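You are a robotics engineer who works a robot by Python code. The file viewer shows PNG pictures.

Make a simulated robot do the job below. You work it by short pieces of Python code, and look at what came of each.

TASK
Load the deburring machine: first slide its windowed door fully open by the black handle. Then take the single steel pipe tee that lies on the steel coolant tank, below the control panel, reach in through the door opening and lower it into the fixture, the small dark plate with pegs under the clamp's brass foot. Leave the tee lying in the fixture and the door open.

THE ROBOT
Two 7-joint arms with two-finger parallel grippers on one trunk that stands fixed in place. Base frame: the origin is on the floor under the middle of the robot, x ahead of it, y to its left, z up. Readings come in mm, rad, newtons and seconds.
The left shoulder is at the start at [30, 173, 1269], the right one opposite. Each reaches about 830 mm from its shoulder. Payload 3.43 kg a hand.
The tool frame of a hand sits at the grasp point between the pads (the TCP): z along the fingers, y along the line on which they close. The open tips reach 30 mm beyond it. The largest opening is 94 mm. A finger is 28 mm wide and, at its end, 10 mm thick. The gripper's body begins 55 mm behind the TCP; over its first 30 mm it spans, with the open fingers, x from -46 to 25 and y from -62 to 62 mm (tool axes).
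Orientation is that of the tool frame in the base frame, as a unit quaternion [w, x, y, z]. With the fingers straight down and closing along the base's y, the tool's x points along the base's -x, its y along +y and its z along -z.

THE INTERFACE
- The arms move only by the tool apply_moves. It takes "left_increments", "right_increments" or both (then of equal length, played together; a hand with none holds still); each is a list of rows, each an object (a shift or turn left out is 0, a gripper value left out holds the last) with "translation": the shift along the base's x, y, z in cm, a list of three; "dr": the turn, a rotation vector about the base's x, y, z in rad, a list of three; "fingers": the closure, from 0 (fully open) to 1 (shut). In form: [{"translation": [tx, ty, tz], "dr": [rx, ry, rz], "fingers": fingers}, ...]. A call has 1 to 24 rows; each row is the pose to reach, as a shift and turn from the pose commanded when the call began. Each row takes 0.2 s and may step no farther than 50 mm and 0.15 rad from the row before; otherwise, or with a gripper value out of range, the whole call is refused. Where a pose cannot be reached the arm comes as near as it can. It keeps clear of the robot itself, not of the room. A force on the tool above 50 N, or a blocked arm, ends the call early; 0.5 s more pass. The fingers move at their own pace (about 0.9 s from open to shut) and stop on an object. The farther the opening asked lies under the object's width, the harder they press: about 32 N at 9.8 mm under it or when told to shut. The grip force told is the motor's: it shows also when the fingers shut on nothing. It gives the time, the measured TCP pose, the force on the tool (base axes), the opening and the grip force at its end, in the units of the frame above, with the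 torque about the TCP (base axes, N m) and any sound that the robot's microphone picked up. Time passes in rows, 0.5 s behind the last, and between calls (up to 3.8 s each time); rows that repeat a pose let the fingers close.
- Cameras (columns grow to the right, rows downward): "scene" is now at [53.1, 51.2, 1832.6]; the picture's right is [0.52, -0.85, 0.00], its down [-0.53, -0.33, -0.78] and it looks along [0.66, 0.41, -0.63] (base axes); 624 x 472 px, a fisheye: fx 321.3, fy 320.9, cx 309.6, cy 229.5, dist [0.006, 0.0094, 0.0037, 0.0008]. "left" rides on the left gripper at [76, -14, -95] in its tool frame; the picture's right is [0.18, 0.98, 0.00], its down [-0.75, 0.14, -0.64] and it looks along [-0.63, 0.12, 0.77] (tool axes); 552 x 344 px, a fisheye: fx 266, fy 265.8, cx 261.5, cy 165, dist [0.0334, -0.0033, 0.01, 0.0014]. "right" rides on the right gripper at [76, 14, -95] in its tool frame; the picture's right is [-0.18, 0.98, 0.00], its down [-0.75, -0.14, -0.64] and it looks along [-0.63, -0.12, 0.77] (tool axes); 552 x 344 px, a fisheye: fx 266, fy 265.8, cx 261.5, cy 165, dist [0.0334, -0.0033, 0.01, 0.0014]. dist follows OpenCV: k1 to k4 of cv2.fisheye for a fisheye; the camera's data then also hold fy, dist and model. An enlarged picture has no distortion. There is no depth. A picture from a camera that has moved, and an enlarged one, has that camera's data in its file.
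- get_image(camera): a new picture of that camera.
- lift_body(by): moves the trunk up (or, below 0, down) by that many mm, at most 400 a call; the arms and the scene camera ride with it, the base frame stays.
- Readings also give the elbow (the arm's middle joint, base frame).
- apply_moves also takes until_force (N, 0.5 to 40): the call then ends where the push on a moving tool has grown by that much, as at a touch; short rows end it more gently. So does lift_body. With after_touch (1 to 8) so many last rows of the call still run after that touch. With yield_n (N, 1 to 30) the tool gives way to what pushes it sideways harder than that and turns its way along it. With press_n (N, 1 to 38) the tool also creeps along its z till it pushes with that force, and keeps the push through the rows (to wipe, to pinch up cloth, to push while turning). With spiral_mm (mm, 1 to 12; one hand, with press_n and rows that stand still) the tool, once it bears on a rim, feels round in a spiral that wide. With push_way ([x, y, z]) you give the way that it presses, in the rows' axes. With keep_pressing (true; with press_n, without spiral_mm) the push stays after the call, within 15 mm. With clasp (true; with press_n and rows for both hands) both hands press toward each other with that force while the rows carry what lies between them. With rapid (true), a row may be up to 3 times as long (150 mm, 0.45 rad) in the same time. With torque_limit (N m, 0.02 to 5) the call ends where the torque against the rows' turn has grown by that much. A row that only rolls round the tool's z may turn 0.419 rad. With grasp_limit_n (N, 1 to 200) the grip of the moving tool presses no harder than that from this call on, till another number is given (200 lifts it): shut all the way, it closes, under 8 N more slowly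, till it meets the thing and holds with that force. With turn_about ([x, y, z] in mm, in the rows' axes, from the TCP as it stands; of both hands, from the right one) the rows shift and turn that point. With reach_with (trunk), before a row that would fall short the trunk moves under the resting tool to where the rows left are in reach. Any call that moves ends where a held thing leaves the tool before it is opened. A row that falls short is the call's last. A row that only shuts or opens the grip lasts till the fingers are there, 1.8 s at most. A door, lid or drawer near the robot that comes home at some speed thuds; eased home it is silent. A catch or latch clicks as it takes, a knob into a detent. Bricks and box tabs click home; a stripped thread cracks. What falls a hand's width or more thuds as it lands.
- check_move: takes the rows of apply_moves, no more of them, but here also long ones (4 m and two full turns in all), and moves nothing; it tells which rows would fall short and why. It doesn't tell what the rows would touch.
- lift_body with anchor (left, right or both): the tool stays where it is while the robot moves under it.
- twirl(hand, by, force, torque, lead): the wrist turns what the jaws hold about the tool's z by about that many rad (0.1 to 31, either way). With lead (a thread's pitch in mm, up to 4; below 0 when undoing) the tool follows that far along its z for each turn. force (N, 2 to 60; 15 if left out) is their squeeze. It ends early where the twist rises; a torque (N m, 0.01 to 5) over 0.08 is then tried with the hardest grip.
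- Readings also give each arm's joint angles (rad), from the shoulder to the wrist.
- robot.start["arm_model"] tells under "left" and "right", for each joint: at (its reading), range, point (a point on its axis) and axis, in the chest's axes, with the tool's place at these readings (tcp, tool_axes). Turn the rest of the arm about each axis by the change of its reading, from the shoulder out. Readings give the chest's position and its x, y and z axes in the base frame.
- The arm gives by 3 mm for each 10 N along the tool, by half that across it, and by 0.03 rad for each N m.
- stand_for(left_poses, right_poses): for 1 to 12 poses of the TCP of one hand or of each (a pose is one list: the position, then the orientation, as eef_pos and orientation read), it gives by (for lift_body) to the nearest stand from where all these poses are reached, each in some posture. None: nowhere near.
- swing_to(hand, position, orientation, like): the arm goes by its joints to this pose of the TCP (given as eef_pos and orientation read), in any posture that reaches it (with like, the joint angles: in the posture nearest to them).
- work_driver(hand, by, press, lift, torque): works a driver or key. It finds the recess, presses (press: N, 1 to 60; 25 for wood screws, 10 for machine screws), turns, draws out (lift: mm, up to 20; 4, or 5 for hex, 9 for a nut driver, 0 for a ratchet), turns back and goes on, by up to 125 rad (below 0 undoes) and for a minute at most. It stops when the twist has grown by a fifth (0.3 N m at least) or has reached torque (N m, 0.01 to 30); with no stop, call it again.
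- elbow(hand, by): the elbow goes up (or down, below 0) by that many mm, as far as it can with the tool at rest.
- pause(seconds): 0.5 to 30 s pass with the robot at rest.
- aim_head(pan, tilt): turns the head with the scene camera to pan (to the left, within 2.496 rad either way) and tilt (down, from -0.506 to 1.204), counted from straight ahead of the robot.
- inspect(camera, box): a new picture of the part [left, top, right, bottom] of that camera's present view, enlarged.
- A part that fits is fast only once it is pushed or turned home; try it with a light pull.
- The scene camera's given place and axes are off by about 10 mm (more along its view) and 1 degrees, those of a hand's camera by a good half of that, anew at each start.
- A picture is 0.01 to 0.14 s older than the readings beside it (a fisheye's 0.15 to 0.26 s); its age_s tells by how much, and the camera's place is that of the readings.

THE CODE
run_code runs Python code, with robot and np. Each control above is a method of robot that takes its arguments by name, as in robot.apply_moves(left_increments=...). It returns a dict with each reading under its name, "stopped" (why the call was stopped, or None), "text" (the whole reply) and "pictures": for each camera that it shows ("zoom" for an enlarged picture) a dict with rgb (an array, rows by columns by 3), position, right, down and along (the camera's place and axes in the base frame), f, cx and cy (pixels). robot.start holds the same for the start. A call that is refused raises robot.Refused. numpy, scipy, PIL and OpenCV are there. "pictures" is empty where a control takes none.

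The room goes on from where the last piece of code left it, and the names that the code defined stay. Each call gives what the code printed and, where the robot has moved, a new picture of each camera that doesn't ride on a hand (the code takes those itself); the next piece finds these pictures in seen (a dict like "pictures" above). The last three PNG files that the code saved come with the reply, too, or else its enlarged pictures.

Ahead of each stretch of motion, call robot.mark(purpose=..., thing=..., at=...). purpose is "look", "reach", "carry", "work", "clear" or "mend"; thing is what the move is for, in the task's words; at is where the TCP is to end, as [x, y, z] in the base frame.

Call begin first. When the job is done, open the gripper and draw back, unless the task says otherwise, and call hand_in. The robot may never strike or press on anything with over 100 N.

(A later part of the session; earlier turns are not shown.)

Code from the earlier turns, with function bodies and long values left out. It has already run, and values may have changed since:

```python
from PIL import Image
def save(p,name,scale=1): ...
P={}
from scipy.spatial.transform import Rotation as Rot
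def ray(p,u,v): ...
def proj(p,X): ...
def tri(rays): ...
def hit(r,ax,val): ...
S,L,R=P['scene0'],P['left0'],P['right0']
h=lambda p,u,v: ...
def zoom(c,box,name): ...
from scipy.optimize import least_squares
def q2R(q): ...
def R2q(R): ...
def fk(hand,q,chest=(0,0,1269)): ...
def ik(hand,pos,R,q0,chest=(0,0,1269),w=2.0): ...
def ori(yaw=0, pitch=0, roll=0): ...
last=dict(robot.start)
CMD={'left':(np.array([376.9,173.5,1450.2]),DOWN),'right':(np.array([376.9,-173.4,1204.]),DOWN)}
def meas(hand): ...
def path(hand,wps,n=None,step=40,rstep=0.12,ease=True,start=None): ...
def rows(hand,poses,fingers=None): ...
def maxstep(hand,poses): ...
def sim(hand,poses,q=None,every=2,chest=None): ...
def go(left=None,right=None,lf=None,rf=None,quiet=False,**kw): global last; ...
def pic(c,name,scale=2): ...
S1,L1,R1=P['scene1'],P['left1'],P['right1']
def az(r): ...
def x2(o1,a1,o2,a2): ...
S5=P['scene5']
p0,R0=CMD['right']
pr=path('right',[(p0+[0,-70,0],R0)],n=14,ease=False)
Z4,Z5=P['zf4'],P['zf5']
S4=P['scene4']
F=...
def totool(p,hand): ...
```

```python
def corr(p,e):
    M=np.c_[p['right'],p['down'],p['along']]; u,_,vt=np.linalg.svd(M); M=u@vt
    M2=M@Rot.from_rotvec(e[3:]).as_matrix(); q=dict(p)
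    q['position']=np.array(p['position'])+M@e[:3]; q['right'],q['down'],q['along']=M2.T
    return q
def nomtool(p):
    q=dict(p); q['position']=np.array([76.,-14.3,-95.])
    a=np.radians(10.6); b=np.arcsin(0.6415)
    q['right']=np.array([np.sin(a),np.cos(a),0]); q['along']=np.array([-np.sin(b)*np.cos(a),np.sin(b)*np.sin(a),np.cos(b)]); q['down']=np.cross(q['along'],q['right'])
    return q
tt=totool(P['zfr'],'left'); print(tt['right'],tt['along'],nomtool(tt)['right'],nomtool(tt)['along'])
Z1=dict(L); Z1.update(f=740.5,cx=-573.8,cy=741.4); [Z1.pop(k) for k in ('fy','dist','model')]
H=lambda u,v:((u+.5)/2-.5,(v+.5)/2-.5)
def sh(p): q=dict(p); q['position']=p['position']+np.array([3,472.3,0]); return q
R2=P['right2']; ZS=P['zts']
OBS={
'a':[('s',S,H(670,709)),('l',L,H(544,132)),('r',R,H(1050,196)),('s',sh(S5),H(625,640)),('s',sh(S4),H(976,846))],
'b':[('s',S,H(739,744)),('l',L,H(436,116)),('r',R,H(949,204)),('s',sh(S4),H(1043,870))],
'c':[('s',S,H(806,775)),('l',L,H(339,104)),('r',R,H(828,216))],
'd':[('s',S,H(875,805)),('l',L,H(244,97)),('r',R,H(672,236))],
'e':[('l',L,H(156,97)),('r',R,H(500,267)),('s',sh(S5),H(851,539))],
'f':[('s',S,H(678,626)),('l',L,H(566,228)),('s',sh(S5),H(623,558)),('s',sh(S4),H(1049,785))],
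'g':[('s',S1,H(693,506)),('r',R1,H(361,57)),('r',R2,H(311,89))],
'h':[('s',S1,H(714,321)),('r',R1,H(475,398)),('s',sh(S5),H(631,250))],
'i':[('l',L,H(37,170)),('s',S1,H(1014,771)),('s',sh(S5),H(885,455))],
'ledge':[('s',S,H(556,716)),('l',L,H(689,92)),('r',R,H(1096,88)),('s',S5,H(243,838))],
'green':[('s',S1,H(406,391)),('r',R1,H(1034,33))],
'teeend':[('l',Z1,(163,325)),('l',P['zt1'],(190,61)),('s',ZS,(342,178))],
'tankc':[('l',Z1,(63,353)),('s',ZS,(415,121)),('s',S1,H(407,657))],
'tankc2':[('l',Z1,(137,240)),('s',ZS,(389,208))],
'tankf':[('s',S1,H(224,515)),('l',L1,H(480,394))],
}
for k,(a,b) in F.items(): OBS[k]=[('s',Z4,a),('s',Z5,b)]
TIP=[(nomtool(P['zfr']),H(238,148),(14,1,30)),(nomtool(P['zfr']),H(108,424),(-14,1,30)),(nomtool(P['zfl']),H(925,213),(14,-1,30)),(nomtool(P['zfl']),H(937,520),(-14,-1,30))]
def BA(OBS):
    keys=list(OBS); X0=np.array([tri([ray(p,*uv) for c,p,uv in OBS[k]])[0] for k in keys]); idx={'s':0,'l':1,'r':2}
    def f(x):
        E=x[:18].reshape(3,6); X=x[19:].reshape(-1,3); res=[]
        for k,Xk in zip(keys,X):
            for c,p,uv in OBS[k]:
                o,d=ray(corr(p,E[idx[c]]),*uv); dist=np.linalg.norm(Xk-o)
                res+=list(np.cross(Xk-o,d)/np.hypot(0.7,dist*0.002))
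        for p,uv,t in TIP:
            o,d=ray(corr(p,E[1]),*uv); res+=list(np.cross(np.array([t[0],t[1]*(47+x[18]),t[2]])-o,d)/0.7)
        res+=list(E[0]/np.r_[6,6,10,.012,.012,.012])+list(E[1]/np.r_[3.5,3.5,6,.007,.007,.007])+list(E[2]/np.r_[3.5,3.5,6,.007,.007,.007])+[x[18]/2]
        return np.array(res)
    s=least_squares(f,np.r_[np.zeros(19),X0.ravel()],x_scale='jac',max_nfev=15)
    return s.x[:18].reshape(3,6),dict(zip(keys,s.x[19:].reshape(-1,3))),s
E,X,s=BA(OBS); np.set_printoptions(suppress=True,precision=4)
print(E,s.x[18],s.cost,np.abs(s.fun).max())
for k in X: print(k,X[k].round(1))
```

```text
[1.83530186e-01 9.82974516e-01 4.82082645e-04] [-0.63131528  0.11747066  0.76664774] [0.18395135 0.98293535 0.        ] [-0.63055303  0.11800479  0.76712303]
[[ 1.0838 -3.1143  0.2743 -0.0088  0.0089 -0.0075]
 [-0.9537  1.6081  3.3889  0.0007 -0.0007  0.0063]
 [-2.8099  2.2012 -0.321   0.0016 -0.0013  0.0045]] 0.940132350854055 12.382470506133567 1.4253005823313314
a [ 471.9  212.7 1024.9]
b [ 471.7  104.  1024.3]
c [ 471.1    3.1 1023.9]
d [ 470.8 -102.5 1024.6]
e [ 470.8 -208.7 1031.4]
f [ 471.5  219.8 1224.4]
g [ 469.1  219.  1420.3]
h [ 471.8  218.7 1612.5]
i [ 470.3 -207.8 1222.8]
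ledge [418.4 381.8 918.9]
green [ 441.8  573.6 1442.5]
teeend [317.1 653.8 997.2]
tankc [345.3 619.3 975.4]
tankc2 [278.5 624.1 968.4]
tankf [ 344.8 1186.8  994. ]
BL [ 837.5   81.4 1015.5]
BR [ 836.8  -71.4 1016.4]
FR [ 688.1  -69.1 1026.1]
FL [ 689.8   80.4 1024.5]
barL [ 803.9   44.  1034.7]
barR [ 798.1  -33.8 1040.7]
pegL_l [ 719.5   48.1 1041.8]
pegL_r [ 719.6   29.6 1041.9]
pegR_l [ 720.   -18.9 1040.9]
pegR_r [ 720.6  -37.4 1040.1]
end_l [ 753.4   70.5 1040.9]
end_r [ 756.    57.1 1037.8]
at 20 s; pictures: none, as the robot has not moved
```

```python
cs=lambda p:corr(p,E[0]); cl=lambda p:corr(p,E[1])
for n in ('zf4','zf5'):
    im=np.clip(255*(P[n]['rgb']/140.)**0.9,0,255).astype(np.uint8)[130:550,60:560]; Image.fromarray(im).resize((1250,1050),Image.LANCZOS).save(n+'b.png')
z0=1020
for k in ('BL','BR','FR','FL'): print(k,hit(ray(cs(Z4),*F[k][0]),2,z0),hit(ray(cs(Z5),*F[k][1]),2,z0))
def height(p,bot,top):
    b=hit(ray(p,*bot),2,z0); return b,hit(ray(p,*top),0,b[0])
print('pegR',height(cs(Z4),(332,397),(339,377)),height(cs(Z5),(420,358),(414,336)))
print('pegL',height(cs(Z4),(189,331),(196,313)),height(cs(Z5),(256,413),(249,391)))
print('bar',height(cs(Z4),(300,249),(307,231)),height(cs(Z5),(302,252),(296,231)))
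```

```text
BL [ 832.7   81.2 1020. ] [ 833.6   80.7 1020. ]
BR [ 834.2  -70.9 1020. ] [ 832.5  -71.2 1020. ]
FR [ 693.3  -70.1 1020. ] [ 692.4  -69.3 1020. ]
FL [ 693.    80.5 1020. ] [ 693.6   81.1 1020. ]
pegR (array([ 724.9,  -29.7, 1020. ]), array([ 724.9,  -28.5, 1035.5])) (array([ 724.8,  -27.3, 1020. ]), array([ 724.8,  -27.8, 1034.9]))
pegL (array([ 725.3,   38.6, 1020. ]), array([ 725.3,   38.9, 1034.6])) (array([ 725.8,   40.2, 1020. ]), array([ 725.8,   39.4, 1034.8]))
bar (array([ 804.6,    3.8, 1020. ]), array([ 804.6,    4.4, 1034.5])) (array([ 804.1,    6.4, 1020. ]), array([ 804.1,    5.6, 1034.1]))
at 20 s; pictures: zf4b.png, zf5b.png
```

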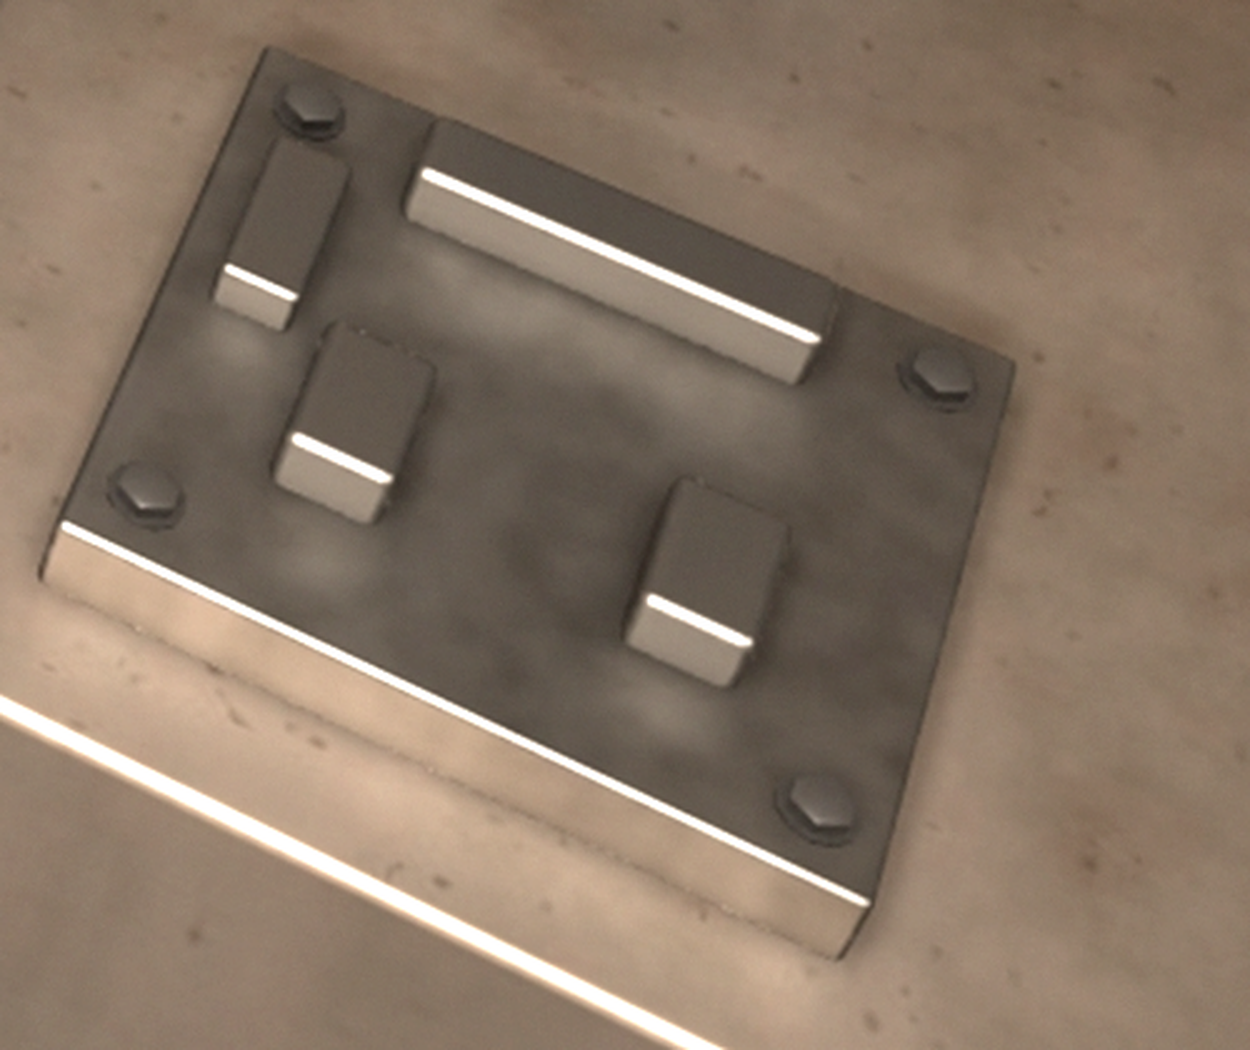

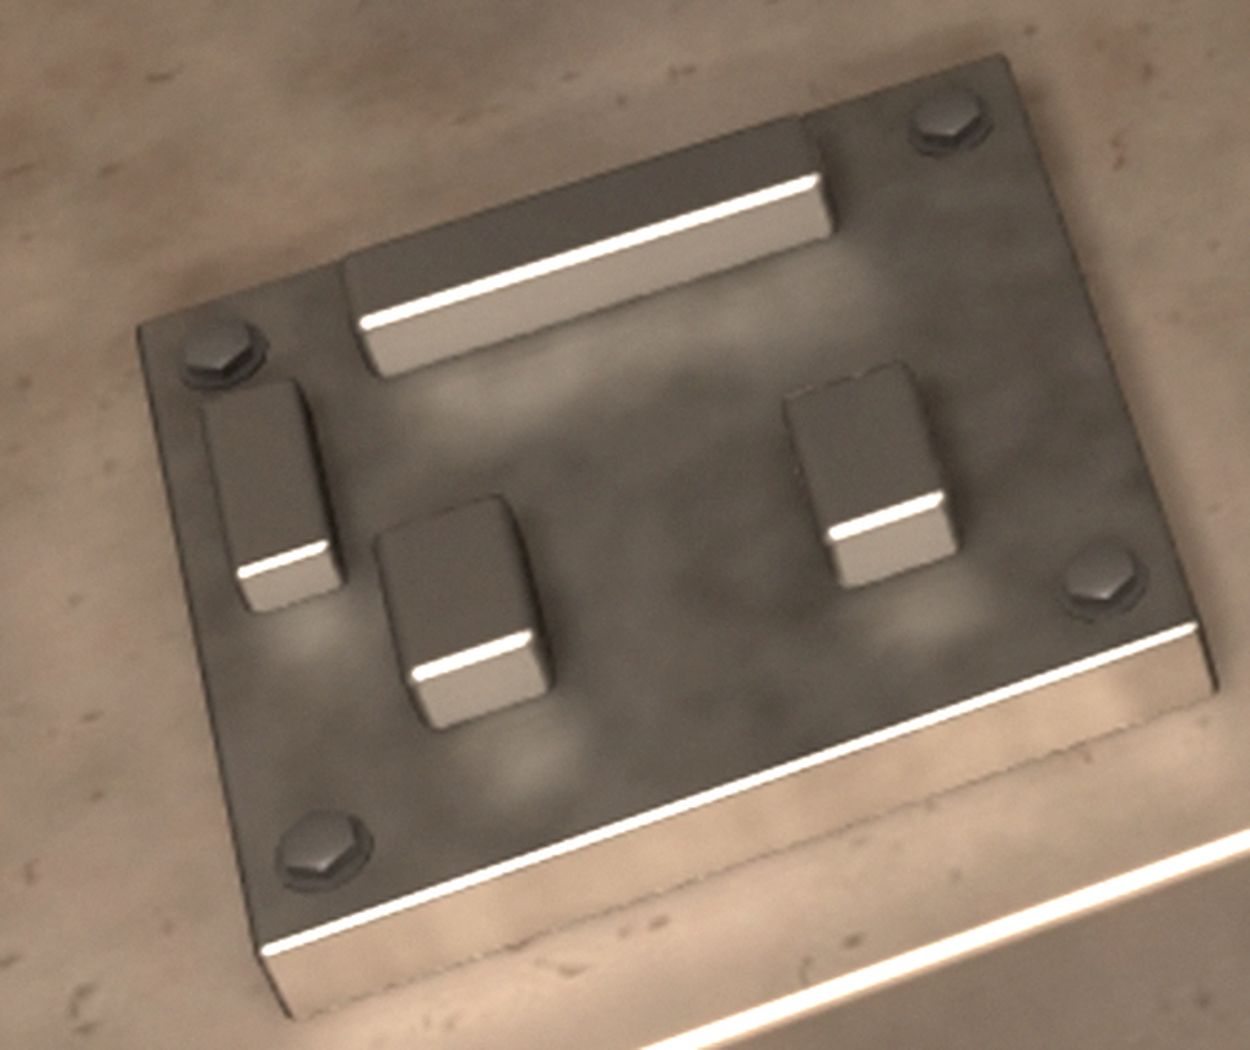

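```python
from PIL import ImageDraw
B=lambda u,v:(60+(u+.5)/2.5-.5,130+(v+.5)/2.5-.5)
for n,uv in dict(pegL_bl=(376,537),pegL_br=(503,493),pegR_bl=(783,400),pegR_br=(908,360),end_bl=(203,408),end_br=(296,378),bar_bl=(343,259),bar_br=(803,116)).items(): print(n,hit(ray(cs(Z5),*B(*uv)),2,1035))
ZT=cl(P['zt1']); ZA=cl(Z1); ZB=cs(ZS)
def teeframe(x):
    c=x[:3]; R_=Rot.from_euler('zyx',[x[3],x[7] if len(x)>7 else 0,x[8] if len(x)>8 else 0]); return c,R_.apply([0,1,0]),R_.apply([-1,0,0])
def teeres(x,obs):
    c,a,b=teeframe(x); r,hl,bl=x[4:7]; res=[]
    for p,kind,uv in obs:
        o,d=ray(p,*uv)
        if kind in('run','br'):
            n=np.cross(d,a if kind=='run' else b); res.append(abs((c-o)@n)/np.linalg.norm(n)-r)
        elif kind in('near','far','bend'):
            e,n={'near':(c-(hl-1)*a,a),'far':(c+(hl-1)*a,a),'bend':(c+(bl-1)*b,b)}[kind]
            u=np.cross(n,[0,0,1.]);u/=np.linalg.norm(u);v=np.cross(n,u);t=np.linspace(0,2*np.pi,2000)
            pts=e+r*(np.outer(np.cos(t),u)+np.outer(np.sin(t),v)); D=np.cross(pts-o,d); i=np.argmin((D**2).sum(1))
            tg=-np.sin(t[i])*u+np.cos(t[i])*v; nn=np.cross(d,tg); res.append((pts[i]-o)@nn/np.linalg.norm(nn))
        elif kind=='nc': res+=list(np.cross(c-hl*a-o,d)*0.5)
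    return np.array(res)
def drawtee(p,x,name,sc=2,extra=()):
    im=Image.fromarray(p['rgb']); im=im.resize((im.width*sc,im.height*sc),Image.LANCZOS); dr=ImageDraw.Draw(im)
    ls=list(extra)
    if x is not None:
        c,a,b=teeframe(x); r,hl,bl=x[4:7]
        for e,n in((c-(hl-1)*a,a),(c+(hl-1)*a,a),(c+(bl-1)*b,b),(c+25*b,b)):
            u=np.cross(n,[0,0,1.]);u/=np.linalg.norm(u);v=np.cross(n,u)
            ls.append([e+r*(np.cos(t)*u+np.sin(t)*v) for t in np.linspace(0,6.2832,50)])
    for l in ls: dr.line([tuple((proj(p,q)+.5)*sc-.5) for q in l],fill=(0,255,0),width=1)
    im.save(name)
tobs=[(ZT,'run',(120,185)),(ZT,'run',(165,355)),(ZT,'run',(294,110)),(ZT,'run',(322,385)),(ZT,'br',(400,191)),(ZT,'br',(380,371)),
(ZT,'near',(185,5)),(ZT,'near',(185,128)),(ZT,'near',(91,65)),(ZT,'far',(250,472)),(ZT,'bend',(444,198)),(ZT,'bend',(434,374)),(ZT,'nc',(190,61)),
(ZA,'nc',(163,325)),(ZA,'run',(200,377)),(ZA,'br',(235,277)),(ZA,'br',(300,304)),(ZA,'bend',(290,252)),(ZA,'far',(300,376)),(ZB,'nc',(342,178))]
s=least_squares(teeres,[317,700,997,0,18,48,50],args=(tobs,),diff_step=None); tee=s.x; print(tee,np.degrees(tee[3]),s.fun.round(1))
drawtee(ZT,tee,'t1.png');drawtee(ZA,tee,'t2.png')
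```

```text
pegL_bl [ 756.5   49.6 1035. ]
pegL_br [ 756.8   28.9 1035. ]
pegR_bl [ 756.6  -17.6 1035. ]
pegR_br [ 756.2  -38.8 1035. ]
end_bl [ 796.8   71.5 1035. ]
end_br [ 796.7   56.2 1035. ]
bar_bl [ 820.2   44.6 1035. ]
bar_br [ 819.2  -34.6 1035. ]
[319.8208 700.0628 999.9143  -0.0709  19.5862  48.4451  52.8655] -4.059684274276135 [-0.2  0.1  0.2 -0.2 -0.5  0.6  0.1  0.1 -0.4  0.7 -0.7 -1.   0.2  0.1
  0.1 -0.1 -0.3 -0.3  0.3  0.6 -1.3 -1.6 -0.5 -0.1 -0.2 -0.2]
at 20 s; pictures: t1.png, t2.png
```

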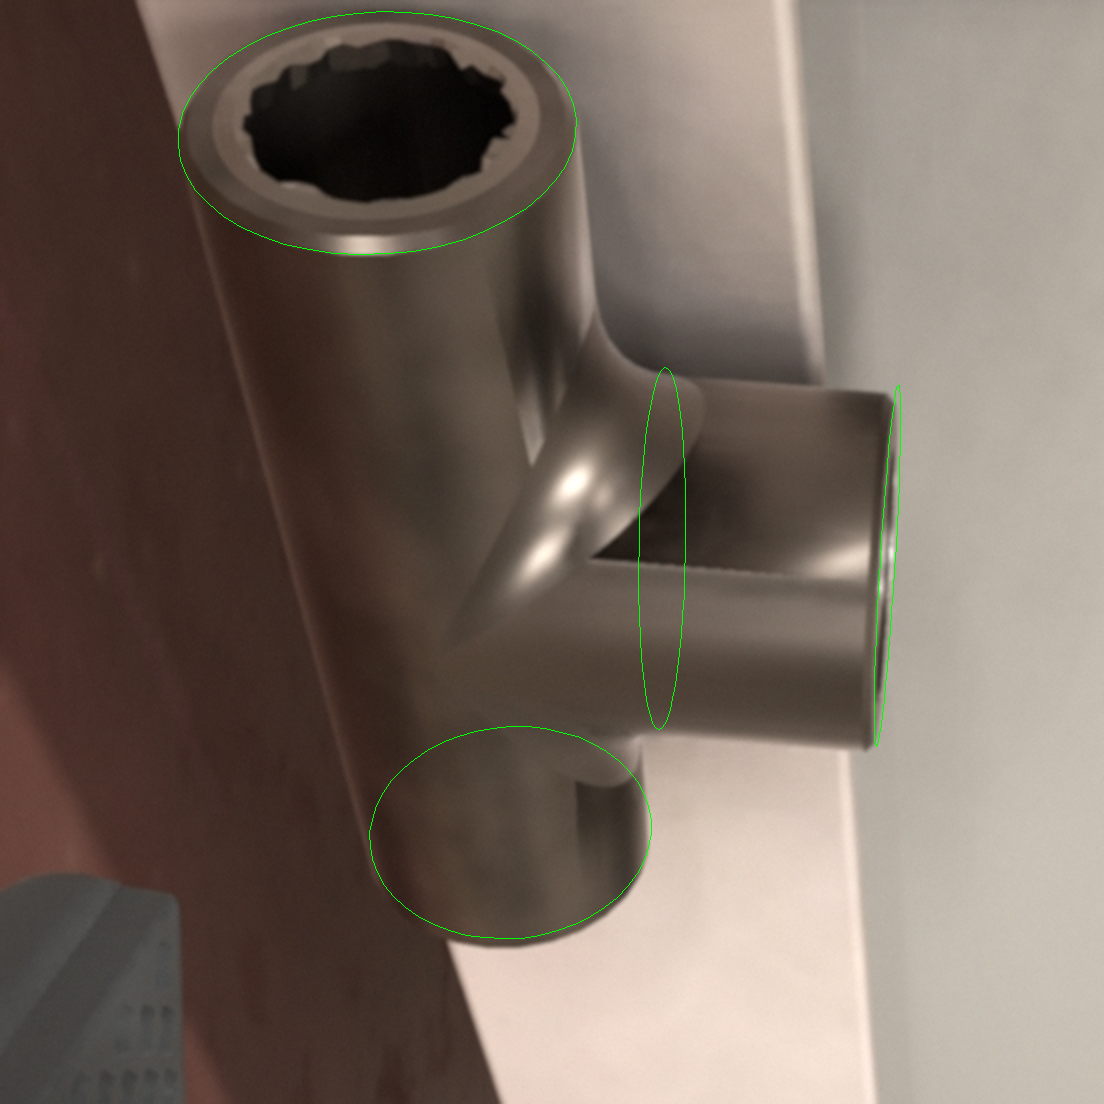

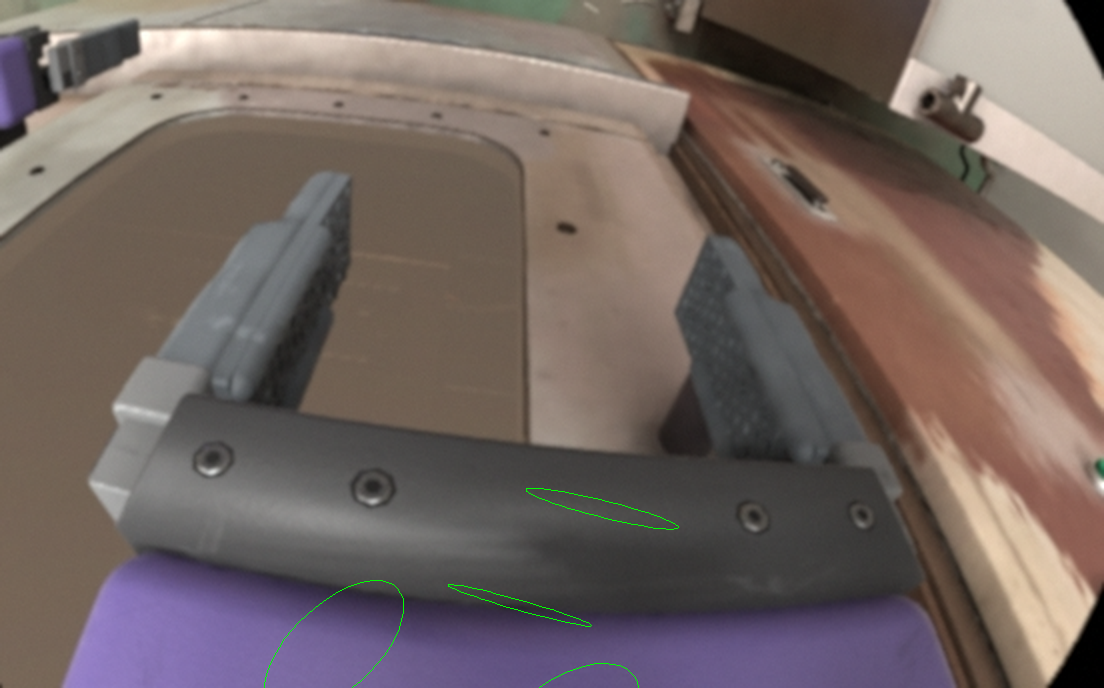

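```python
FR_,FL_=cl(nomtool(P['zfr'])),cl(nomtool(P['zfl']))
mir=lambda r:(r[0]*[1,-1,1],r[1]*[1,-1,1])
print('near ridge start',hit(h(FR_,335,343),1,47.9),hit(h(FL_,815,395),1,-47.9),'far ridge start',hit(h(FR_,175,595),1,47.9),hit(h(FL_,850,657),1,-47.9))
print('crest',hit(h(FR_,166,622),0,-11.5),hit(h(FL_,879,690),0,-11.5),hit(h(FR_,280,950),0,-11.5),hit(h(FL_,748,1000),0,-11.5),hit(h(FR_,170,595),0,-14))
R2c=corr(R2,E[2]); a1,a2=az(h(R2c,436,190)),az(h(R2c,556,190)); print(a1,a2,2*np.sin(np.radians(a2-a1)/2)*np.linalg.norm(R2c['position'][:2]-[414.6,262]))
def grasp(c,yaw,alpha,cc,hh,roll=0):
    Rt=Rot.from_euler('z',yaw,degrees=True); R_=Rt*ori(0,90-alpha,180)
    corner=np.array(c)+Rt.apply([-cc,0,-hh]); return corner-R_.apply([-14,0,30]),R_
rng=np.random.default_rng(0)
for al in (20,30):
    g=grasp(tee[:3],-4,al,30,8); pz=grasp([780.4,5.6,1039],0,al,30,8); print(al,g[0],pz[0])
    print(robot.stand_for(left_poses=[list(map(float,g[0]))+R2q(g[1]),list(map(float,pz[0]))+R2q(pz[1])])['text'])
    for cz in (1269,1150,1050):
        q,e=ik('left',*g,np.array(last['left_joint angles']),(0,0,cz),w=.3); pts=fk('left',q,(0,0,cz))[2]
        q2,e2=ik('left',*pz,q,(0,0,cz),w=.3); pts2=fk('left',q2,(0,0,cz))[2]
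        print(cz,q.round(2),round(e,1),pts[3].round(),pts[5].round(),'|',q2.round(2),round(e2,1),pts2[3].round(),pts2[5].round())
```

```text
near ridge start [12.6 47.9  5.4] [ 13.6 -47.9   2.7] far ridge start [-13.3  47.9   8. ] [ -9.6 -47.9   5.1]
crest [-11.5  45.    2.7] [-11.5 -45.6   4.1] [-11.5  44.7 -26.3] [-11.5 -45.2 -25.9] [-14.   48.    8.7]
-2.8736399545736444 10.631543051878598 23.46508681528294
20 [ 266.5484  703.788  1015.3306] [ 726.9975    5.6    1054.4163]
by: -100.0
1269 [1.51 1.06 0.03 1.02 1.29 1.27 0.75] 0.0 [  50.  497. 1287.] [  74.  717. 1085.] | [-0.83  2.05 -1.65  1.21  2.86  0.34  1.9 ] 0.0 [ 249.  -54. 1195.] [ 534.    6. 1125.]
1150 [ 1.4   0.76 -0.16  1.22  1.39  1.38  0.84] 0.0 [  67.  475. 1262.] [  74.  717. 1085.] | [-0.9   1.53 -1.26  1.33  2.86  0.27  1.28] 0.0 [ 258.  -43. 1230.] [ 534.    6. 1125.]
1050 [ 1.3   0.58 -0.3   1.23  1.4   1.46  1.  ] 0.0 [  75.  448. 1217.] [  74.  717. 1085.] | [-0.91  1.27 -1.16  1.3   2.42  0.14  1.46] 0.0 [ 246.  -11. 1206.] [ 534.    6. 1125.]
30 [ 270.9593  703.4795 1019.0386] [ 731.4192    5.6    1058.1244]
by: -100.0
1269 [ 1.42  0.96 -0.08  1.1   1.25  1.17  0.81] 0.0 [  71.  491. 1319.] [  94.  716. 1122.] | [-0.01  1.36  0.41  1.14  0.74 -0.67  1.88] 0.0 [ 352.  170. 1309.] [ 554.    6. 1161.]
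1150 [ 1.3   0.7  -0.26  1.23  1.29  1.29  0.93] 0.0 [  84.  464. 1284.] [  94.  716. 1122.] | [-0.74  1.28 -0.89  1.21  2.11  0.03  1.61] 0.0 [ 281.   17. 1284.] [ 554.    6. 1161.]
1050 [ 1.2   0.54 -0.39  1.21  1.27  1.39  1.11] 0.0 [  87.  437. 1231.] [  94.  716. 1122.] | [-0.39  0.95 -0.06  1.13  1.71 -0.46  1.34] 0.0 [ 292.  130. 1236.] [ 554.    6. 1161.]
at 20 s; pictures: scene
```

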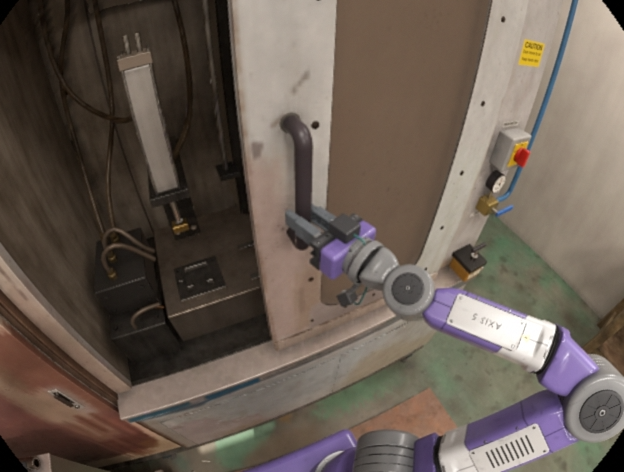

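```python
g=grasp(tee[:3],-4,20,32,7.5); pz=grasp([780.4,5.6,1039],0,20,32,7.5)
print((g[1]*CMD['left'][1].inv()).magnitude())
pl=path('left',[((222,707,1165),g[1])],n=20)
p0,R0=CMD['right']; zt=R0.apply([0,0,1])
pr=[(p0+[0,4,0],R0)]*3+path('right',[(p0-55*zt+[0,4,5],R0),((335,-255,1490),R0)],n=7,start=(p0+[0,4,0],R0)); pr+=[pr[-1]]*10
print(maxstep('left',pl),maxstep('right',pr))
print(robot.check_move(left_increments=rows('left',pl),right_increments=rows('right',pr))['text'])
q=sim('left',pl,every=3)
ch=(0,0,1169)
q=sim('left',path('left',[g],n=5,start=(np.array([222,707,1065.]),g[1])),q,2,ch)
way=[(g[0]+[0,-5,60],g[1]),((300,520,1170),ori(0,50,180)),((330,270,1215),ori(-5,35,180)),((430,110,1190),ori(-5,45,180)),((580,20,1130),ori(0,65,180)),(pz[0]+[-50,0,55],pz[1])]
cp=path('left',way,start=g); print(len(cp))
q=sim('left',cp,q,2,ch); q=sim('left',[pz],q,1,ch)
```

```text
2.22320172841967
(np.float64(4.461158775267719), 0.12082618089237385) (np.float64(17.86560506650564), 0.0)
every row is in reach
0 [ 249.  632. 1160.] [ 0.32  0.28 -0.84  1.84 -0.11  0.39  0.4 ] err 0.0 elb [ 130.  338. 1532.] wr [ 229.  552. 1348.]
3 [ 245.  643. 1161.] [ 0.61  0.31 -0.65  1.68  0.29  0.63  0.23] err 0.0 elb [ 120.  363. 1519.] wr [ 204.  601. 1357.]
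6 [ 241.  656. 1162.] [ 0.83  0.38 -0.57  1.52  0.59  0.9   0.22] err 0.0 elb [ 117.  391. 1497.] wr [ 170.  649. 1354.]
9 [ 236.  668. 1162.] [ 1.01  0.48 -0.52  1.38  0.82  1.15  0.32] err 0.0 elb [ 110.  419. 1470.] wr [ 130.  687. 1337.]
12 [ 231.  681. 1163.] [ 1.16  0.57 -0.46  1.28  1.03  1.34  0.47] err 0.0 elb [  96.  444. 1442.] wr [  92.  713. 1310.]
15 [ 227.  694. 1164.] [ 1.29  0.65 -0.4   1.23  1.23  1.46  0.65] err 0.0 elb [  79.  461. 1418.] wr [  57.  724. 1275.]
18 [ 223.  705. 1165.] [ 1.37  0.7  -0.33  1.25  1.41  1.52  0.82] err 0.0 elb [  65.  471. 1402.] wr [  33.  722. 1240.]
19 [ 222.  707. 1165.] [ 1.38  0.7  -0.32  1.25  1.43  1.52  0.84] err 0.0 elb [  63.  472. 1400.] wr [  30.  720. 1235.]
0 [ 227.  707. 1059.] [ 1.38  0.73 -0.32  1.23  1.44  1.52  0.85] err 0.0 elb [  65.  471. 1293.] wr [  35.  720. 1129.]
2 [ 250.  705. 1033.] [ 1.35  0.78 -0.3   1.22  1.46  1.46  0.82] err 0.0 elb [  75.  476. 1278.] wr [  57.  718. 1103.]
4 [ 265.  704. 1016.] [ 1.33  0.82 -0.29  1.2   1.48  1.43  0.81] err 0.0 elb [  81.  478. 1267.] wr [  72.  717. 1086.]
27
0 [ 265.  703. 1033.] [ 1.32  0.77 -0.3   1.22  1.47  1.44  0.83] err 0.0 elb [  81.  474. 1279.] wr [  72.  717. 1104.]
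2 [ 266.  691. 1093.] [ 1.27  0.6  -0.33  1.33  1.41  1.41  0.9 ] err 0.0 elb [  81.  450. 1331.] wr [  77.  703. 1171.]
4 [ 279.  628. 1134.] [ 1.11  0.3  -0.36  1.66  1.27  1.19  0.94] err 0.0 elb [  76.  389. 1407.] wr [ 102.  634. 1237.]
6 [ 296.  542. 1164.] [ 0.97  0.   -0.27  1.97  1.09  0.88  1.11] err 0.0 elb [  42.  316. 1460.] wr [ 134.  544. 1289.]
8 [ 307.  467. 1184.] [ 0.94 -0.21 -0.1   2.15  0.88  0.7   1.37] err 0.0 elb [   8.  261. 1480.] wr [ 157.  469. 1325.]
10 [ 314.  388. 1202.] [ 0.98 -0.39  0.15  2.28  0.71  0.64  1.68] err 0.0 elb [ -16.  207. 1488.] wr [ 176.  394. 1354.]
12 [ 323.  311. 1213.] [ 1.05 -0.54  0.43  2.36  0.63  0.66  1.97] err 0.0 elb [ -26.  155. 1488.] wr [ 198.  319. 1376.]
14 [ 340.  238. 1214.] [ 1.06 -0.63  0.68  2.4   0.67  0.62  2.17] err 0.0 elb [ -32.  121. 1483.] wr [ 218.  249. 1378.]
16 [ 380.  168. 1204.] [ 1.11 -0.61  1.01  2.41  0.8   0.41  2.3 ] err 0.0 elb [ -18.  114. 1484.] wr [ 246.  179. 1359.]
18 [ 431.  109. 1190.] [ 1.35 -0.54  1.46  2.34  0.92  0.18  2.36] err 0.0 elb [  29.  112. 1488.] wr [ 286.  122. 1334.]
20 [ 488.   63. 1166.] [ 1.83 -0.48  2.11  2.25  0.79 -0.23  2.58] err 0.0 elb [ 101.  125. 1482.] wr [ 324.   70. 1288.]
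22 [ 556.   27. 1138.] [ 2.13 -0.7   2.41  2.07  0.63 -0.45  2.84] err 0.0 elb [ 170.   82. 1447.] wr [ 375.   30. 1234.]
24 [ 628.   10. 1119.] [ 2.25 -0.93  2.44  1.8   0.56 -0.47  2.98] err 0.0 elb [ 220.   46. 1399.] wr [ 438.   10. 1197.]
26 [ 675.    6. 1110.] [ 2.25 -1.09  2.35  1.59  0.65 -0.37  3.  ] err 14.0 elb [ 237.   14. 1361.] wr [ 479.   -8. 1186.]
0 [ 725.    6. 1055.] [ 2.25 -1.44  2.11  1.29  0.97 -0.17  3.  ] err 40.9 elb [ 256.  -36. 1270.] wr [ 525.  -36. 1137.]
at 20 s; pictures: scene
```

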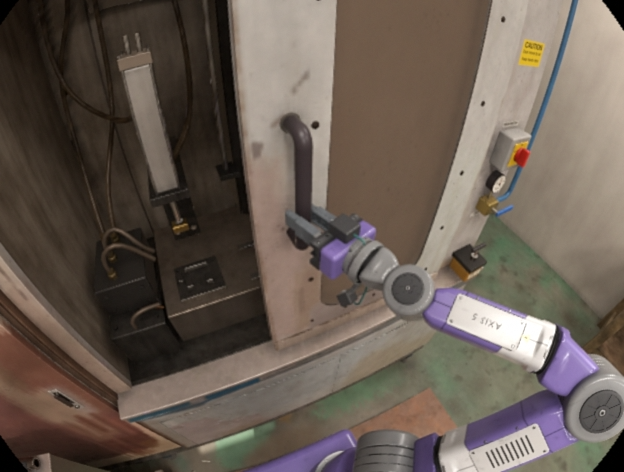

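```python
pre=(np.array([222,707,1065.]),g[1])
wayB=[(g[0]+[0,-5,50],g[1]),((315,540,1085),ori(0,40,180)),((345,400,1085),ori(-5,20,180)),((360,260,1085),ori(-10,15,180)),((450,130,1095),ori(-10,35,180)),((570,35,1105),ori(-3,60,180)),(pz[0]+[-50,0,50],pz[1])]
for name,w in (('A',way),('B',wayB)):
    ps=[(np.array(p,float)+[0,0,100],R_) for p,R_ in [pre,g]+w+[pz]]
    print(name,robot.check_move(left_increments=rows('left',ps))['text'])
cp=path('left',wayB,start=g); print(len(cp))
qg=np.array([1.33,0.82,-0.29,1.2,1.48,1.43,0.81])
q=sim('left',cp,qg,2,ch); q=sim('left',[pz],q,1,ch)
```

```text
A left hand would fall short: row 9 (row 9: joint 2, 5 at its end (1 is at the shoulder); short by 49.0 mm and 0.0 rad; another posture of the arm reaches the last pose; with reach_with the robot looks for a place from which the rows are in reach)
B every row is in reach
26
0 [ 265.  703. 1035.] [ 1.32  0.77 -0.3   1.22  1.47  1.44  0.83] err 0.0 elb [  81.  474. 1280.] wr [  72.  717. 1105.]
2 [ 268.  685. 1073.] [ 1.24  0.6  -0.34  1.37  1.39  1.35  0.88] err 0.0 elb [  87.  449. 1331.] wr [  84.  696. 1162.]
4 [ 293.  612. 1083.] [ 1.02  0.34 -0.38  1.73  1.22  1.01  0.94] err 0.0 elb [  91.  390. 1402.] wr [ 133.  617. 1211.]
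6 [ 317.  530. 1085.] [ 0.78  0.13 -0.34  1.98  0.93  0.64  1.24] err 0.0 elb [  75.  339. 1444.] wr [ 190.  531. 1245.]
8 [ 335.  456. 1085.] [ 0.58  0.03 -0.27  2.11  0.39  0.47  1.85] err 0.0 elb [  63.  314. 1459.] wr [ 239.  460. 1266.]
10 [ 347.  380. 1085.] [ 0.43  0.   -0.15  2.19 -0.14  0.49  2.51] err 0.0 elb [  61.  303. 1465.] wr [ 280.  387. 1278.]
12 [ 354.  303. 1085.] [ 0.31 -0.   -0.02  2.3  -0.39  0.51  2.92] err 0.0 elb [  62.  294. 1468.] wr [ 296.  311. 1281.]
14 [ 370.  232. 1086.] [-1.18  0.13 -1.34  2.36 -0.27  0.4   3.  ] err 0.1 elb [  81.  253. 1479.] wr [ 304.  243. 1280.]
16 [ 415.  168. 1091.] [-1.07  0.27 -1.09  2.35 -0.07  0.17  3.  ] err 0.0 elb [ 107.  208. 1482.] wr [ 318.  185. 1271.]
18 [ 468.  112. 1097.] [-1.    0.43 -0.89  2.28  0.12 -0.05  3.  ] err 0.0 elb [ 138.  163. 1475.] wr [ 340.  131. 1256.]
20 [ 527.   60. 1103.] [-0.96  0.63 -0.76  2.16  0.32 -0.3   3.  ] err 0.0 elb [ 171.  110. 1454.] wr [ 366.   74. 1230.]
22 [ 592.   26. 1105.] [-0.88  0.82 -0.67  1.95  0.45 -0.46  3.  ] err 0.0 elb [ 210.   71. 1419.] wr [ 411.   33. 1200.]
24 [ 659.    8. 1105.] [-0.81  1.01 -0.67  1.67  0.53 -0.46  3.  ] err 0.0 elb [ 244.   43. 1375.] wr [ 468.    9. 1180.]
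25 [ 675.    6. 1105.] [-0.79  1.05 -0.68  1.6   0.55 -0.45  3.  ] err 0.0 elb [ 252.   39. 1364.] wr [ 482.    6. 1175.]
0 [ 725.    6. 1055.] [-0.65  1.24 -0.65  1.33  0.57 -0.4   3.  ] err 0.0 elb [ 292.   37. 1302.] wr [ 532.    6. 1125.]
at 20 s; pictures: scene
```

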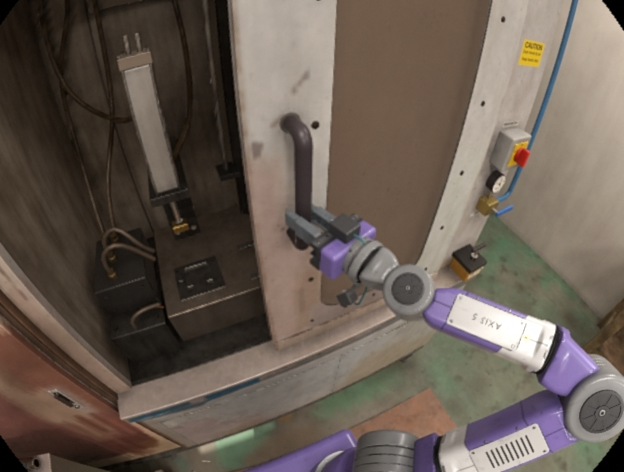

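```python
wayC=[(g[0]+[0,-5,50],g[1]),((295,540,1095),ori(-18,60,180)),((315,380,1110),ori(-35,52,180)),((345,230,1115),ori(-42,48,180)),((440,100,1115),ori(-35,52,180)),((565,25,1110),ori(-17,63,180)),(pz[0]+[-50,0,50],pz[1])]
ps=[(np.array(p,float)+[0,0,100],R_) for p,R_ in [pre,g]+wayC+[pz]]
print(robot.check_move(left_increments=rows('left',ps))['text'])
cp=path('left',wayC,start=g,n=72)
q=sim('left',cp,qg,6,ch); q=sim('left',[pz],q,1,ch)
```

```text
every row is in reach
0 [ 265.  704. 1022.] [ 1.33  0.8  -0.29  1.21  1.47  1.43  0.82] err 0.0 elb [  81.  477. 1271.] wr [  72.  717. 1092.]
6 [ 267.  684. 1076.] [ 1.28  0.65 -0.32  1.31  1.39  1.45  0.86] err 0.0 elb [  83.  457. 1318.] wr [  78.  706. 1152.]
12 [ 285.  598. 1089.] [ 1.14  0.43 -0.34  1.65  1.26  1.34  0.75] err 0.0 elb [  88.  415. 1378.] wr [ 107.  640. 1182.]
18 [ 299.  510. 1099.] [ 1.01  0.25 -0.32  1.92  1.13  1.19  0.7 ] err 0.0 elb [  79.  372. 1421.] wr [ 136.  573. 1206.]
24 [ 308.  430. 1107.] [ 0.91  0.1  -0.26  2.11  1.01  1.06  0.73] err 0.0 elb [  64.  337. 1447.] wr [ 163.  512. 1226.]
30 [ 320.  350. 1111.] [ 0.8  -0.02 -0.16  2.28  0.95  0.9   0.79] err 0.0 elb [  46.  308. 1464.] wr [ 191.  445. 1240.]
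36 [ 334.  269. 1114.] [ 0.68 -0.09 -0.02  2.44  1.    0.71  0.87] err 0.0 elb [  33.  288. 1472.] wr [ 216.  369. 1249.]
42 [ 360.  196. 1115.] [ 0.53 -0.07  0.13  2.52  1.23  0.49  0.86] err 0.0 elb [  43.  286. 1473.] wr [ 242.  296. 1250.]
48 [ 411.  129. 1115.] [0.35 0.09 0.27 2.48 1.93 0.27 0.43] err 0.0 elb [  92.  294. 1464.] wr [ 283.  224. 1244.]
54 [ 470.   75. 1114.] [-0.14  0.28 -0.03  2.36  2.82  0.34 -0.21] err 0.0 elb [ 153.  260. 1456.] wr [ 325.  159. 1232.]
60 [ 541.   33. 1111.] [-0.84  0.64 -0.71  2.16  2.86  0.54  0.22] err 0.0 elb [ 190.  121. 1446.] wr [ 373.   95. 1210.]
66 [ 618.   12. 1108.] [-1.1   1.16 -1.12  1.88  2.86  0.53  0.88] err 0.0 elb [ 196.  -27. 1363.] wr [ 432.   40. 1190.]
71 [ 675.    6. 1105.] [-1.07  1.45 -1.28  1.6   2.86  0.36  1.25] err 0.0 elb [ 214.  -66. 1287.] wr [ 482.    6. 1175.]
0 [ 725.    6. 1055.] [-0.9   1.61 -1.31  1.33  2.86  0.3   1.37] err 0.0 elb [ 256.  -51. 1227.] wr [ 532.    6. 1125.]
at 20 s; pictures: scene
```

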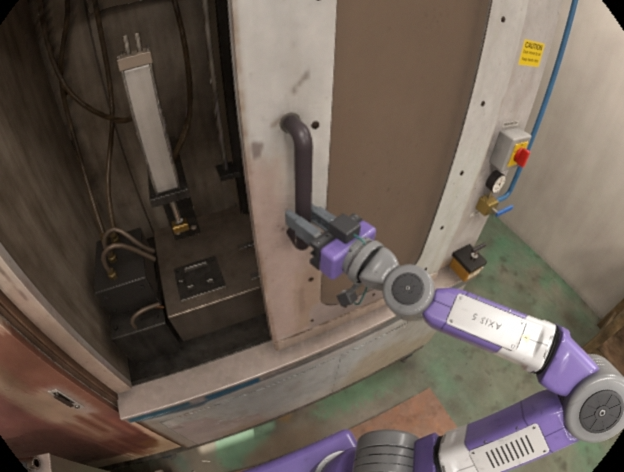

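```python
pr=([pr[0]]+pr)[:20]
robot.mark(purpose='clear',thing="the door's black handle",at=[335,-255,1490])
r=go(pl,pr,lf=np.linspace(0,0.33,20),rf=0.25)
if not r['stopped'] and abs(r['right_eef_pos'][0]-335)<8:
    robot.mark(purpose='reach',thing="the steel pipe tee",at=[222,707,1065])
    r=robot.aim_head(pan=0.6,tilt=0.85); last.update(r)
    r=robot.lift_body(by=-100); last.update(r); print(r['text'])
    for hd in CMD: CMD[hd]=(CMD[hd][0]+[0,0,-100],CMD[hd][1])
    pic('left','left7');pic('scene','scene7')
```

```text
time_s: 23.9
left_eef_pos: [223.2, 710.4, 1165.5]
left_orientation: [0.021, 0.818, -0.028, 0.575]
left_force: [-0.2, -0.6, -0.6]
left_moment: [-0.02, -0.02, 0.0]
left_gripper_width: 64.6
left_gripper_force: 0.0
left_joint angles: [1.405, 0.719, -0.291, 1.208, 1.422, 1.518, 0.869]
left_elbow: [56.8, 470.2, 1394.1]
right_eef_pos: [335.5, -261.9, 1488.6]
right_orientation: [0.696, -0.102, 0.703, 0.103]
right_force: [0.5, -0.3, 0.9]
right_moment: [-0.01, -0.01, 0.02]
right_gripper_width: 70.8
right_gripper_force: 0.0
right_joint angles: [-0.468, -0.831, -0.414, 2.414, -2.513, -0.093, 1.873]
right_elbow: [-157.1, -361.4, 1457.2]
left joints allow a turn about the tool's z of: [3.84, -2.094]
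right joints allow a turn about the tool's z of: [1.745, -5.236]
trunk travel left (down, up): [-385.0, 25.0]
chest position: [0.7, 0.8, 1269.3]
chest axes: [[1.0, 0.0, 0.0], [0.0, 1.0, -0.0002], [0.0, 0.0002, 1.0]]
head pan, tilt: [-0.45, 0.752]
time_s: 27.4
left_eef_pos: [221.8, 709.1, 1065.4]
left_orientation: [0.019, 0.818, -0.028, 0.574]
left_force: [-0.5, 0.1, 0.4]
left_moment: [-0.04, 0.0, 0.0]
left_gripper_width: 64.6
left_gripper_force: 0.2
left_joint angles: [1.401, 0.719, -0.302, 1.211, 1.428, 1.522, 0.864]
left_elbow: [60.8, 471.0, 1295.7]
right_eef_pos: [335.7, -263.4, 1389.6]
right_orientation: [0.696, -0.102, 0.703, 0.104]
right_force: [1.1, -0.5, 0.4]
right_moment: [0.02, 0.0, 0.01]
right_gripper_width: 70.8
right_gripper_force: 0.0
right_joint angles: [-0.449, -0.824, -0.408, 2.414, -2.367, -0.103, 1.73]
right_elbow: [-157.2, -355.7, 1361.9]
trunk travel left (down, up): [-285.0, 125.0]
chest position: [0.0, 0.3, 1168.9]
chest axes: [[1.0, 0.0, 0.0], [0.0, 1.0, 0.0002], [0.0, -0.0002, 1.0]]
head pan, tilt: [0.6, 0.852]
at 27 s; pictures: scene, left7.png, scene7.png
```

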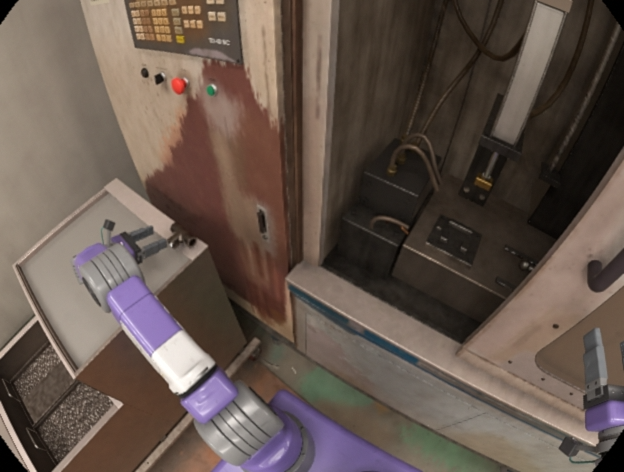

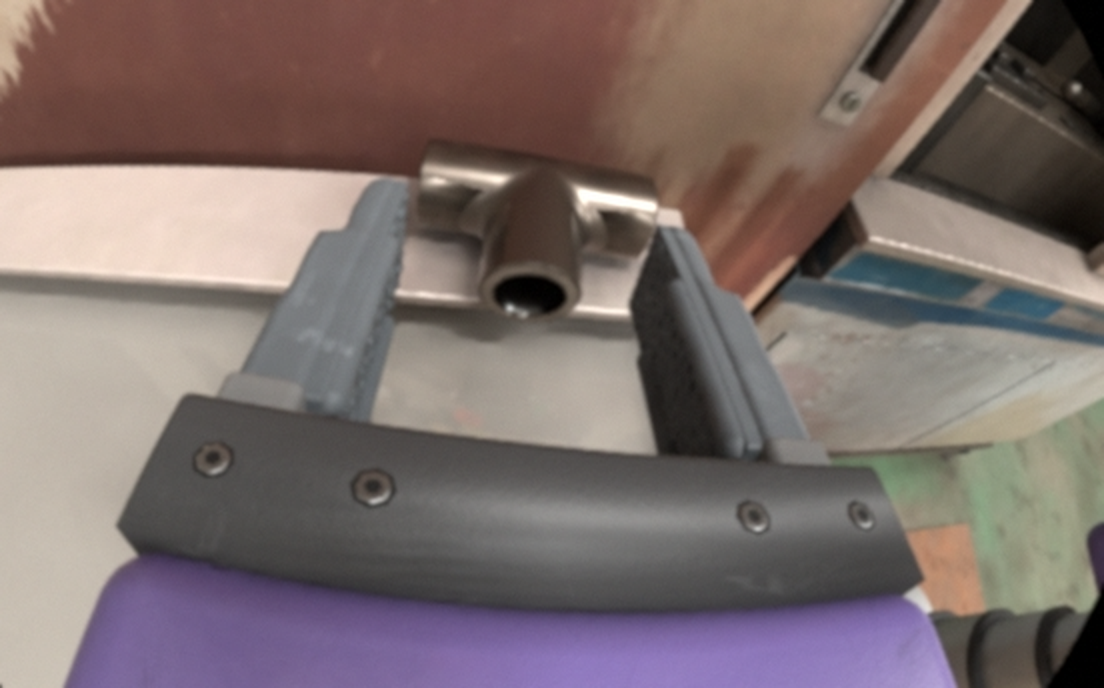

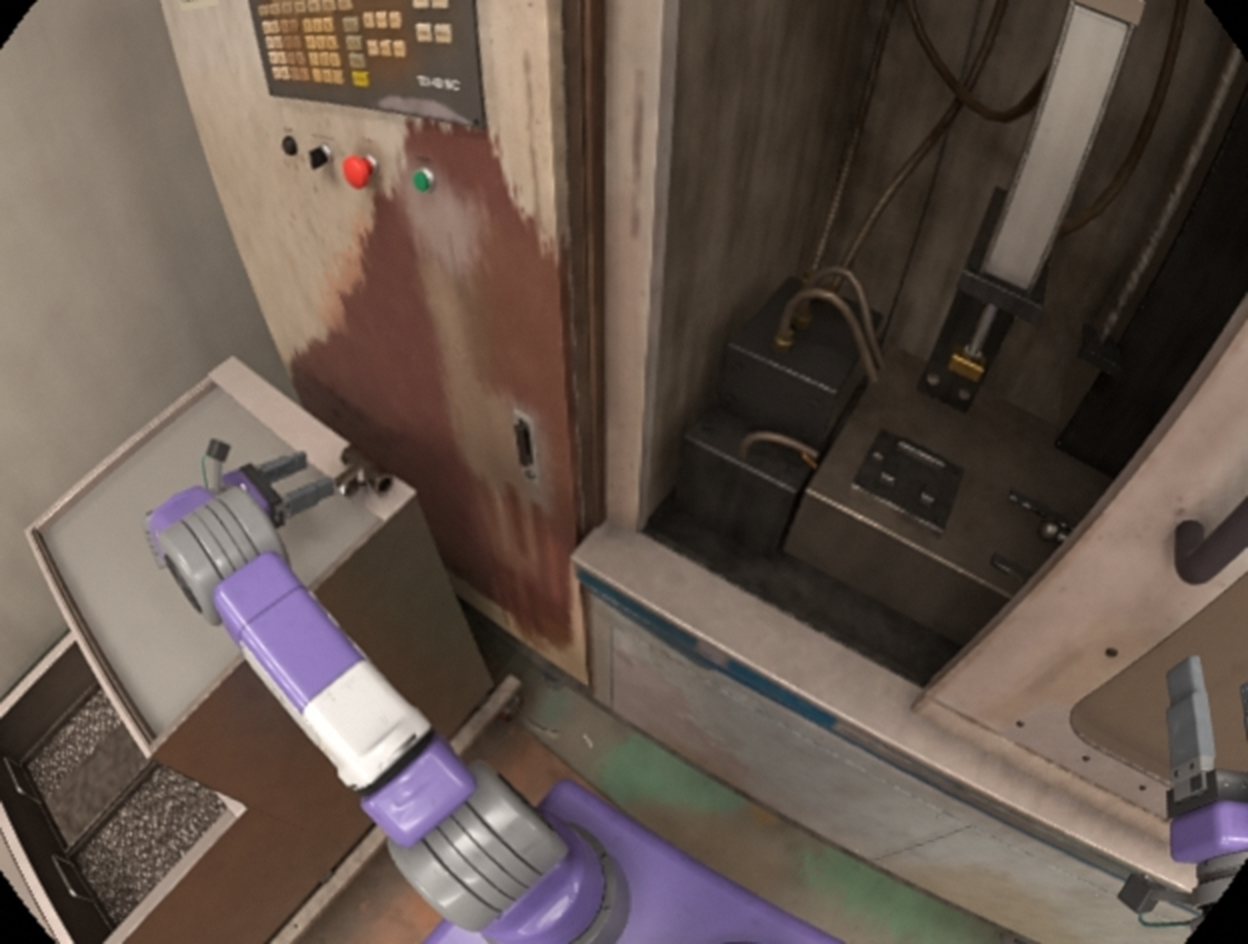

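```python
zoom('scene',[415,205,490,280],'zf7');zoom('scene',[125,205,215,275],'zs7');zoom('left',[195,50,345,180],'zt7')
drawtee(cl(P['zt7']),tee,'zt7.png'); drawtee(cs(P['zs7']),tee,'zs7.png')
print('door edge',hit(h(cs(P['scene7']),915,712),0,463),hit(ray(cs(P['zj6']),370,455),0,463))
```

```text
zf7 (624, 624, 3) {'position': array([  42.6,   49.5, 1716.6]), 'right': array([ 0.5657, -0.8246, -0.0002]), 'down': array([-0.6202, -0.4253, -0.6591]), 'along': array([ 0.5434,  0.3729, -0.7521]), 'f': 2132.3, 'cx': -725.2, 'cy': 213.7, 'age_s': 0.166}
zs7 (624, 624, 3) {'position': array([  42.6,   49.5, 1716.6]), 'right': array([ 0.5657, -0.8246, -0.0002]), 'down': array([-0.6202, -0.4253, -0.6591]), 'along': array([ 0.5434,  0.3729, -0.7521]), 'f': 1799.9, 'cx': 1169.0, 'cy': 244.7, 'age_s': 0.166}
zt7 (552, 552, 3) {'position': array([ 160.4,  728.5, 1169.8]), 'right': array([-0.0059, -0.9851,  0.1724]), 'down': array([-0.8678, -0.0805, -0.4904]), 'along': array([ 0.4969, -0.1524, -0.8543]), 'f': 898.8, 'cx': 242.8, 'cy': 462.4, 'age_s': 0.195}
door edge [ 463.  -146.5  941. ] [ 463.  -140.2  932.1]
at 27 s; pictures: zf7.png, zt7.png, zs7.png
```

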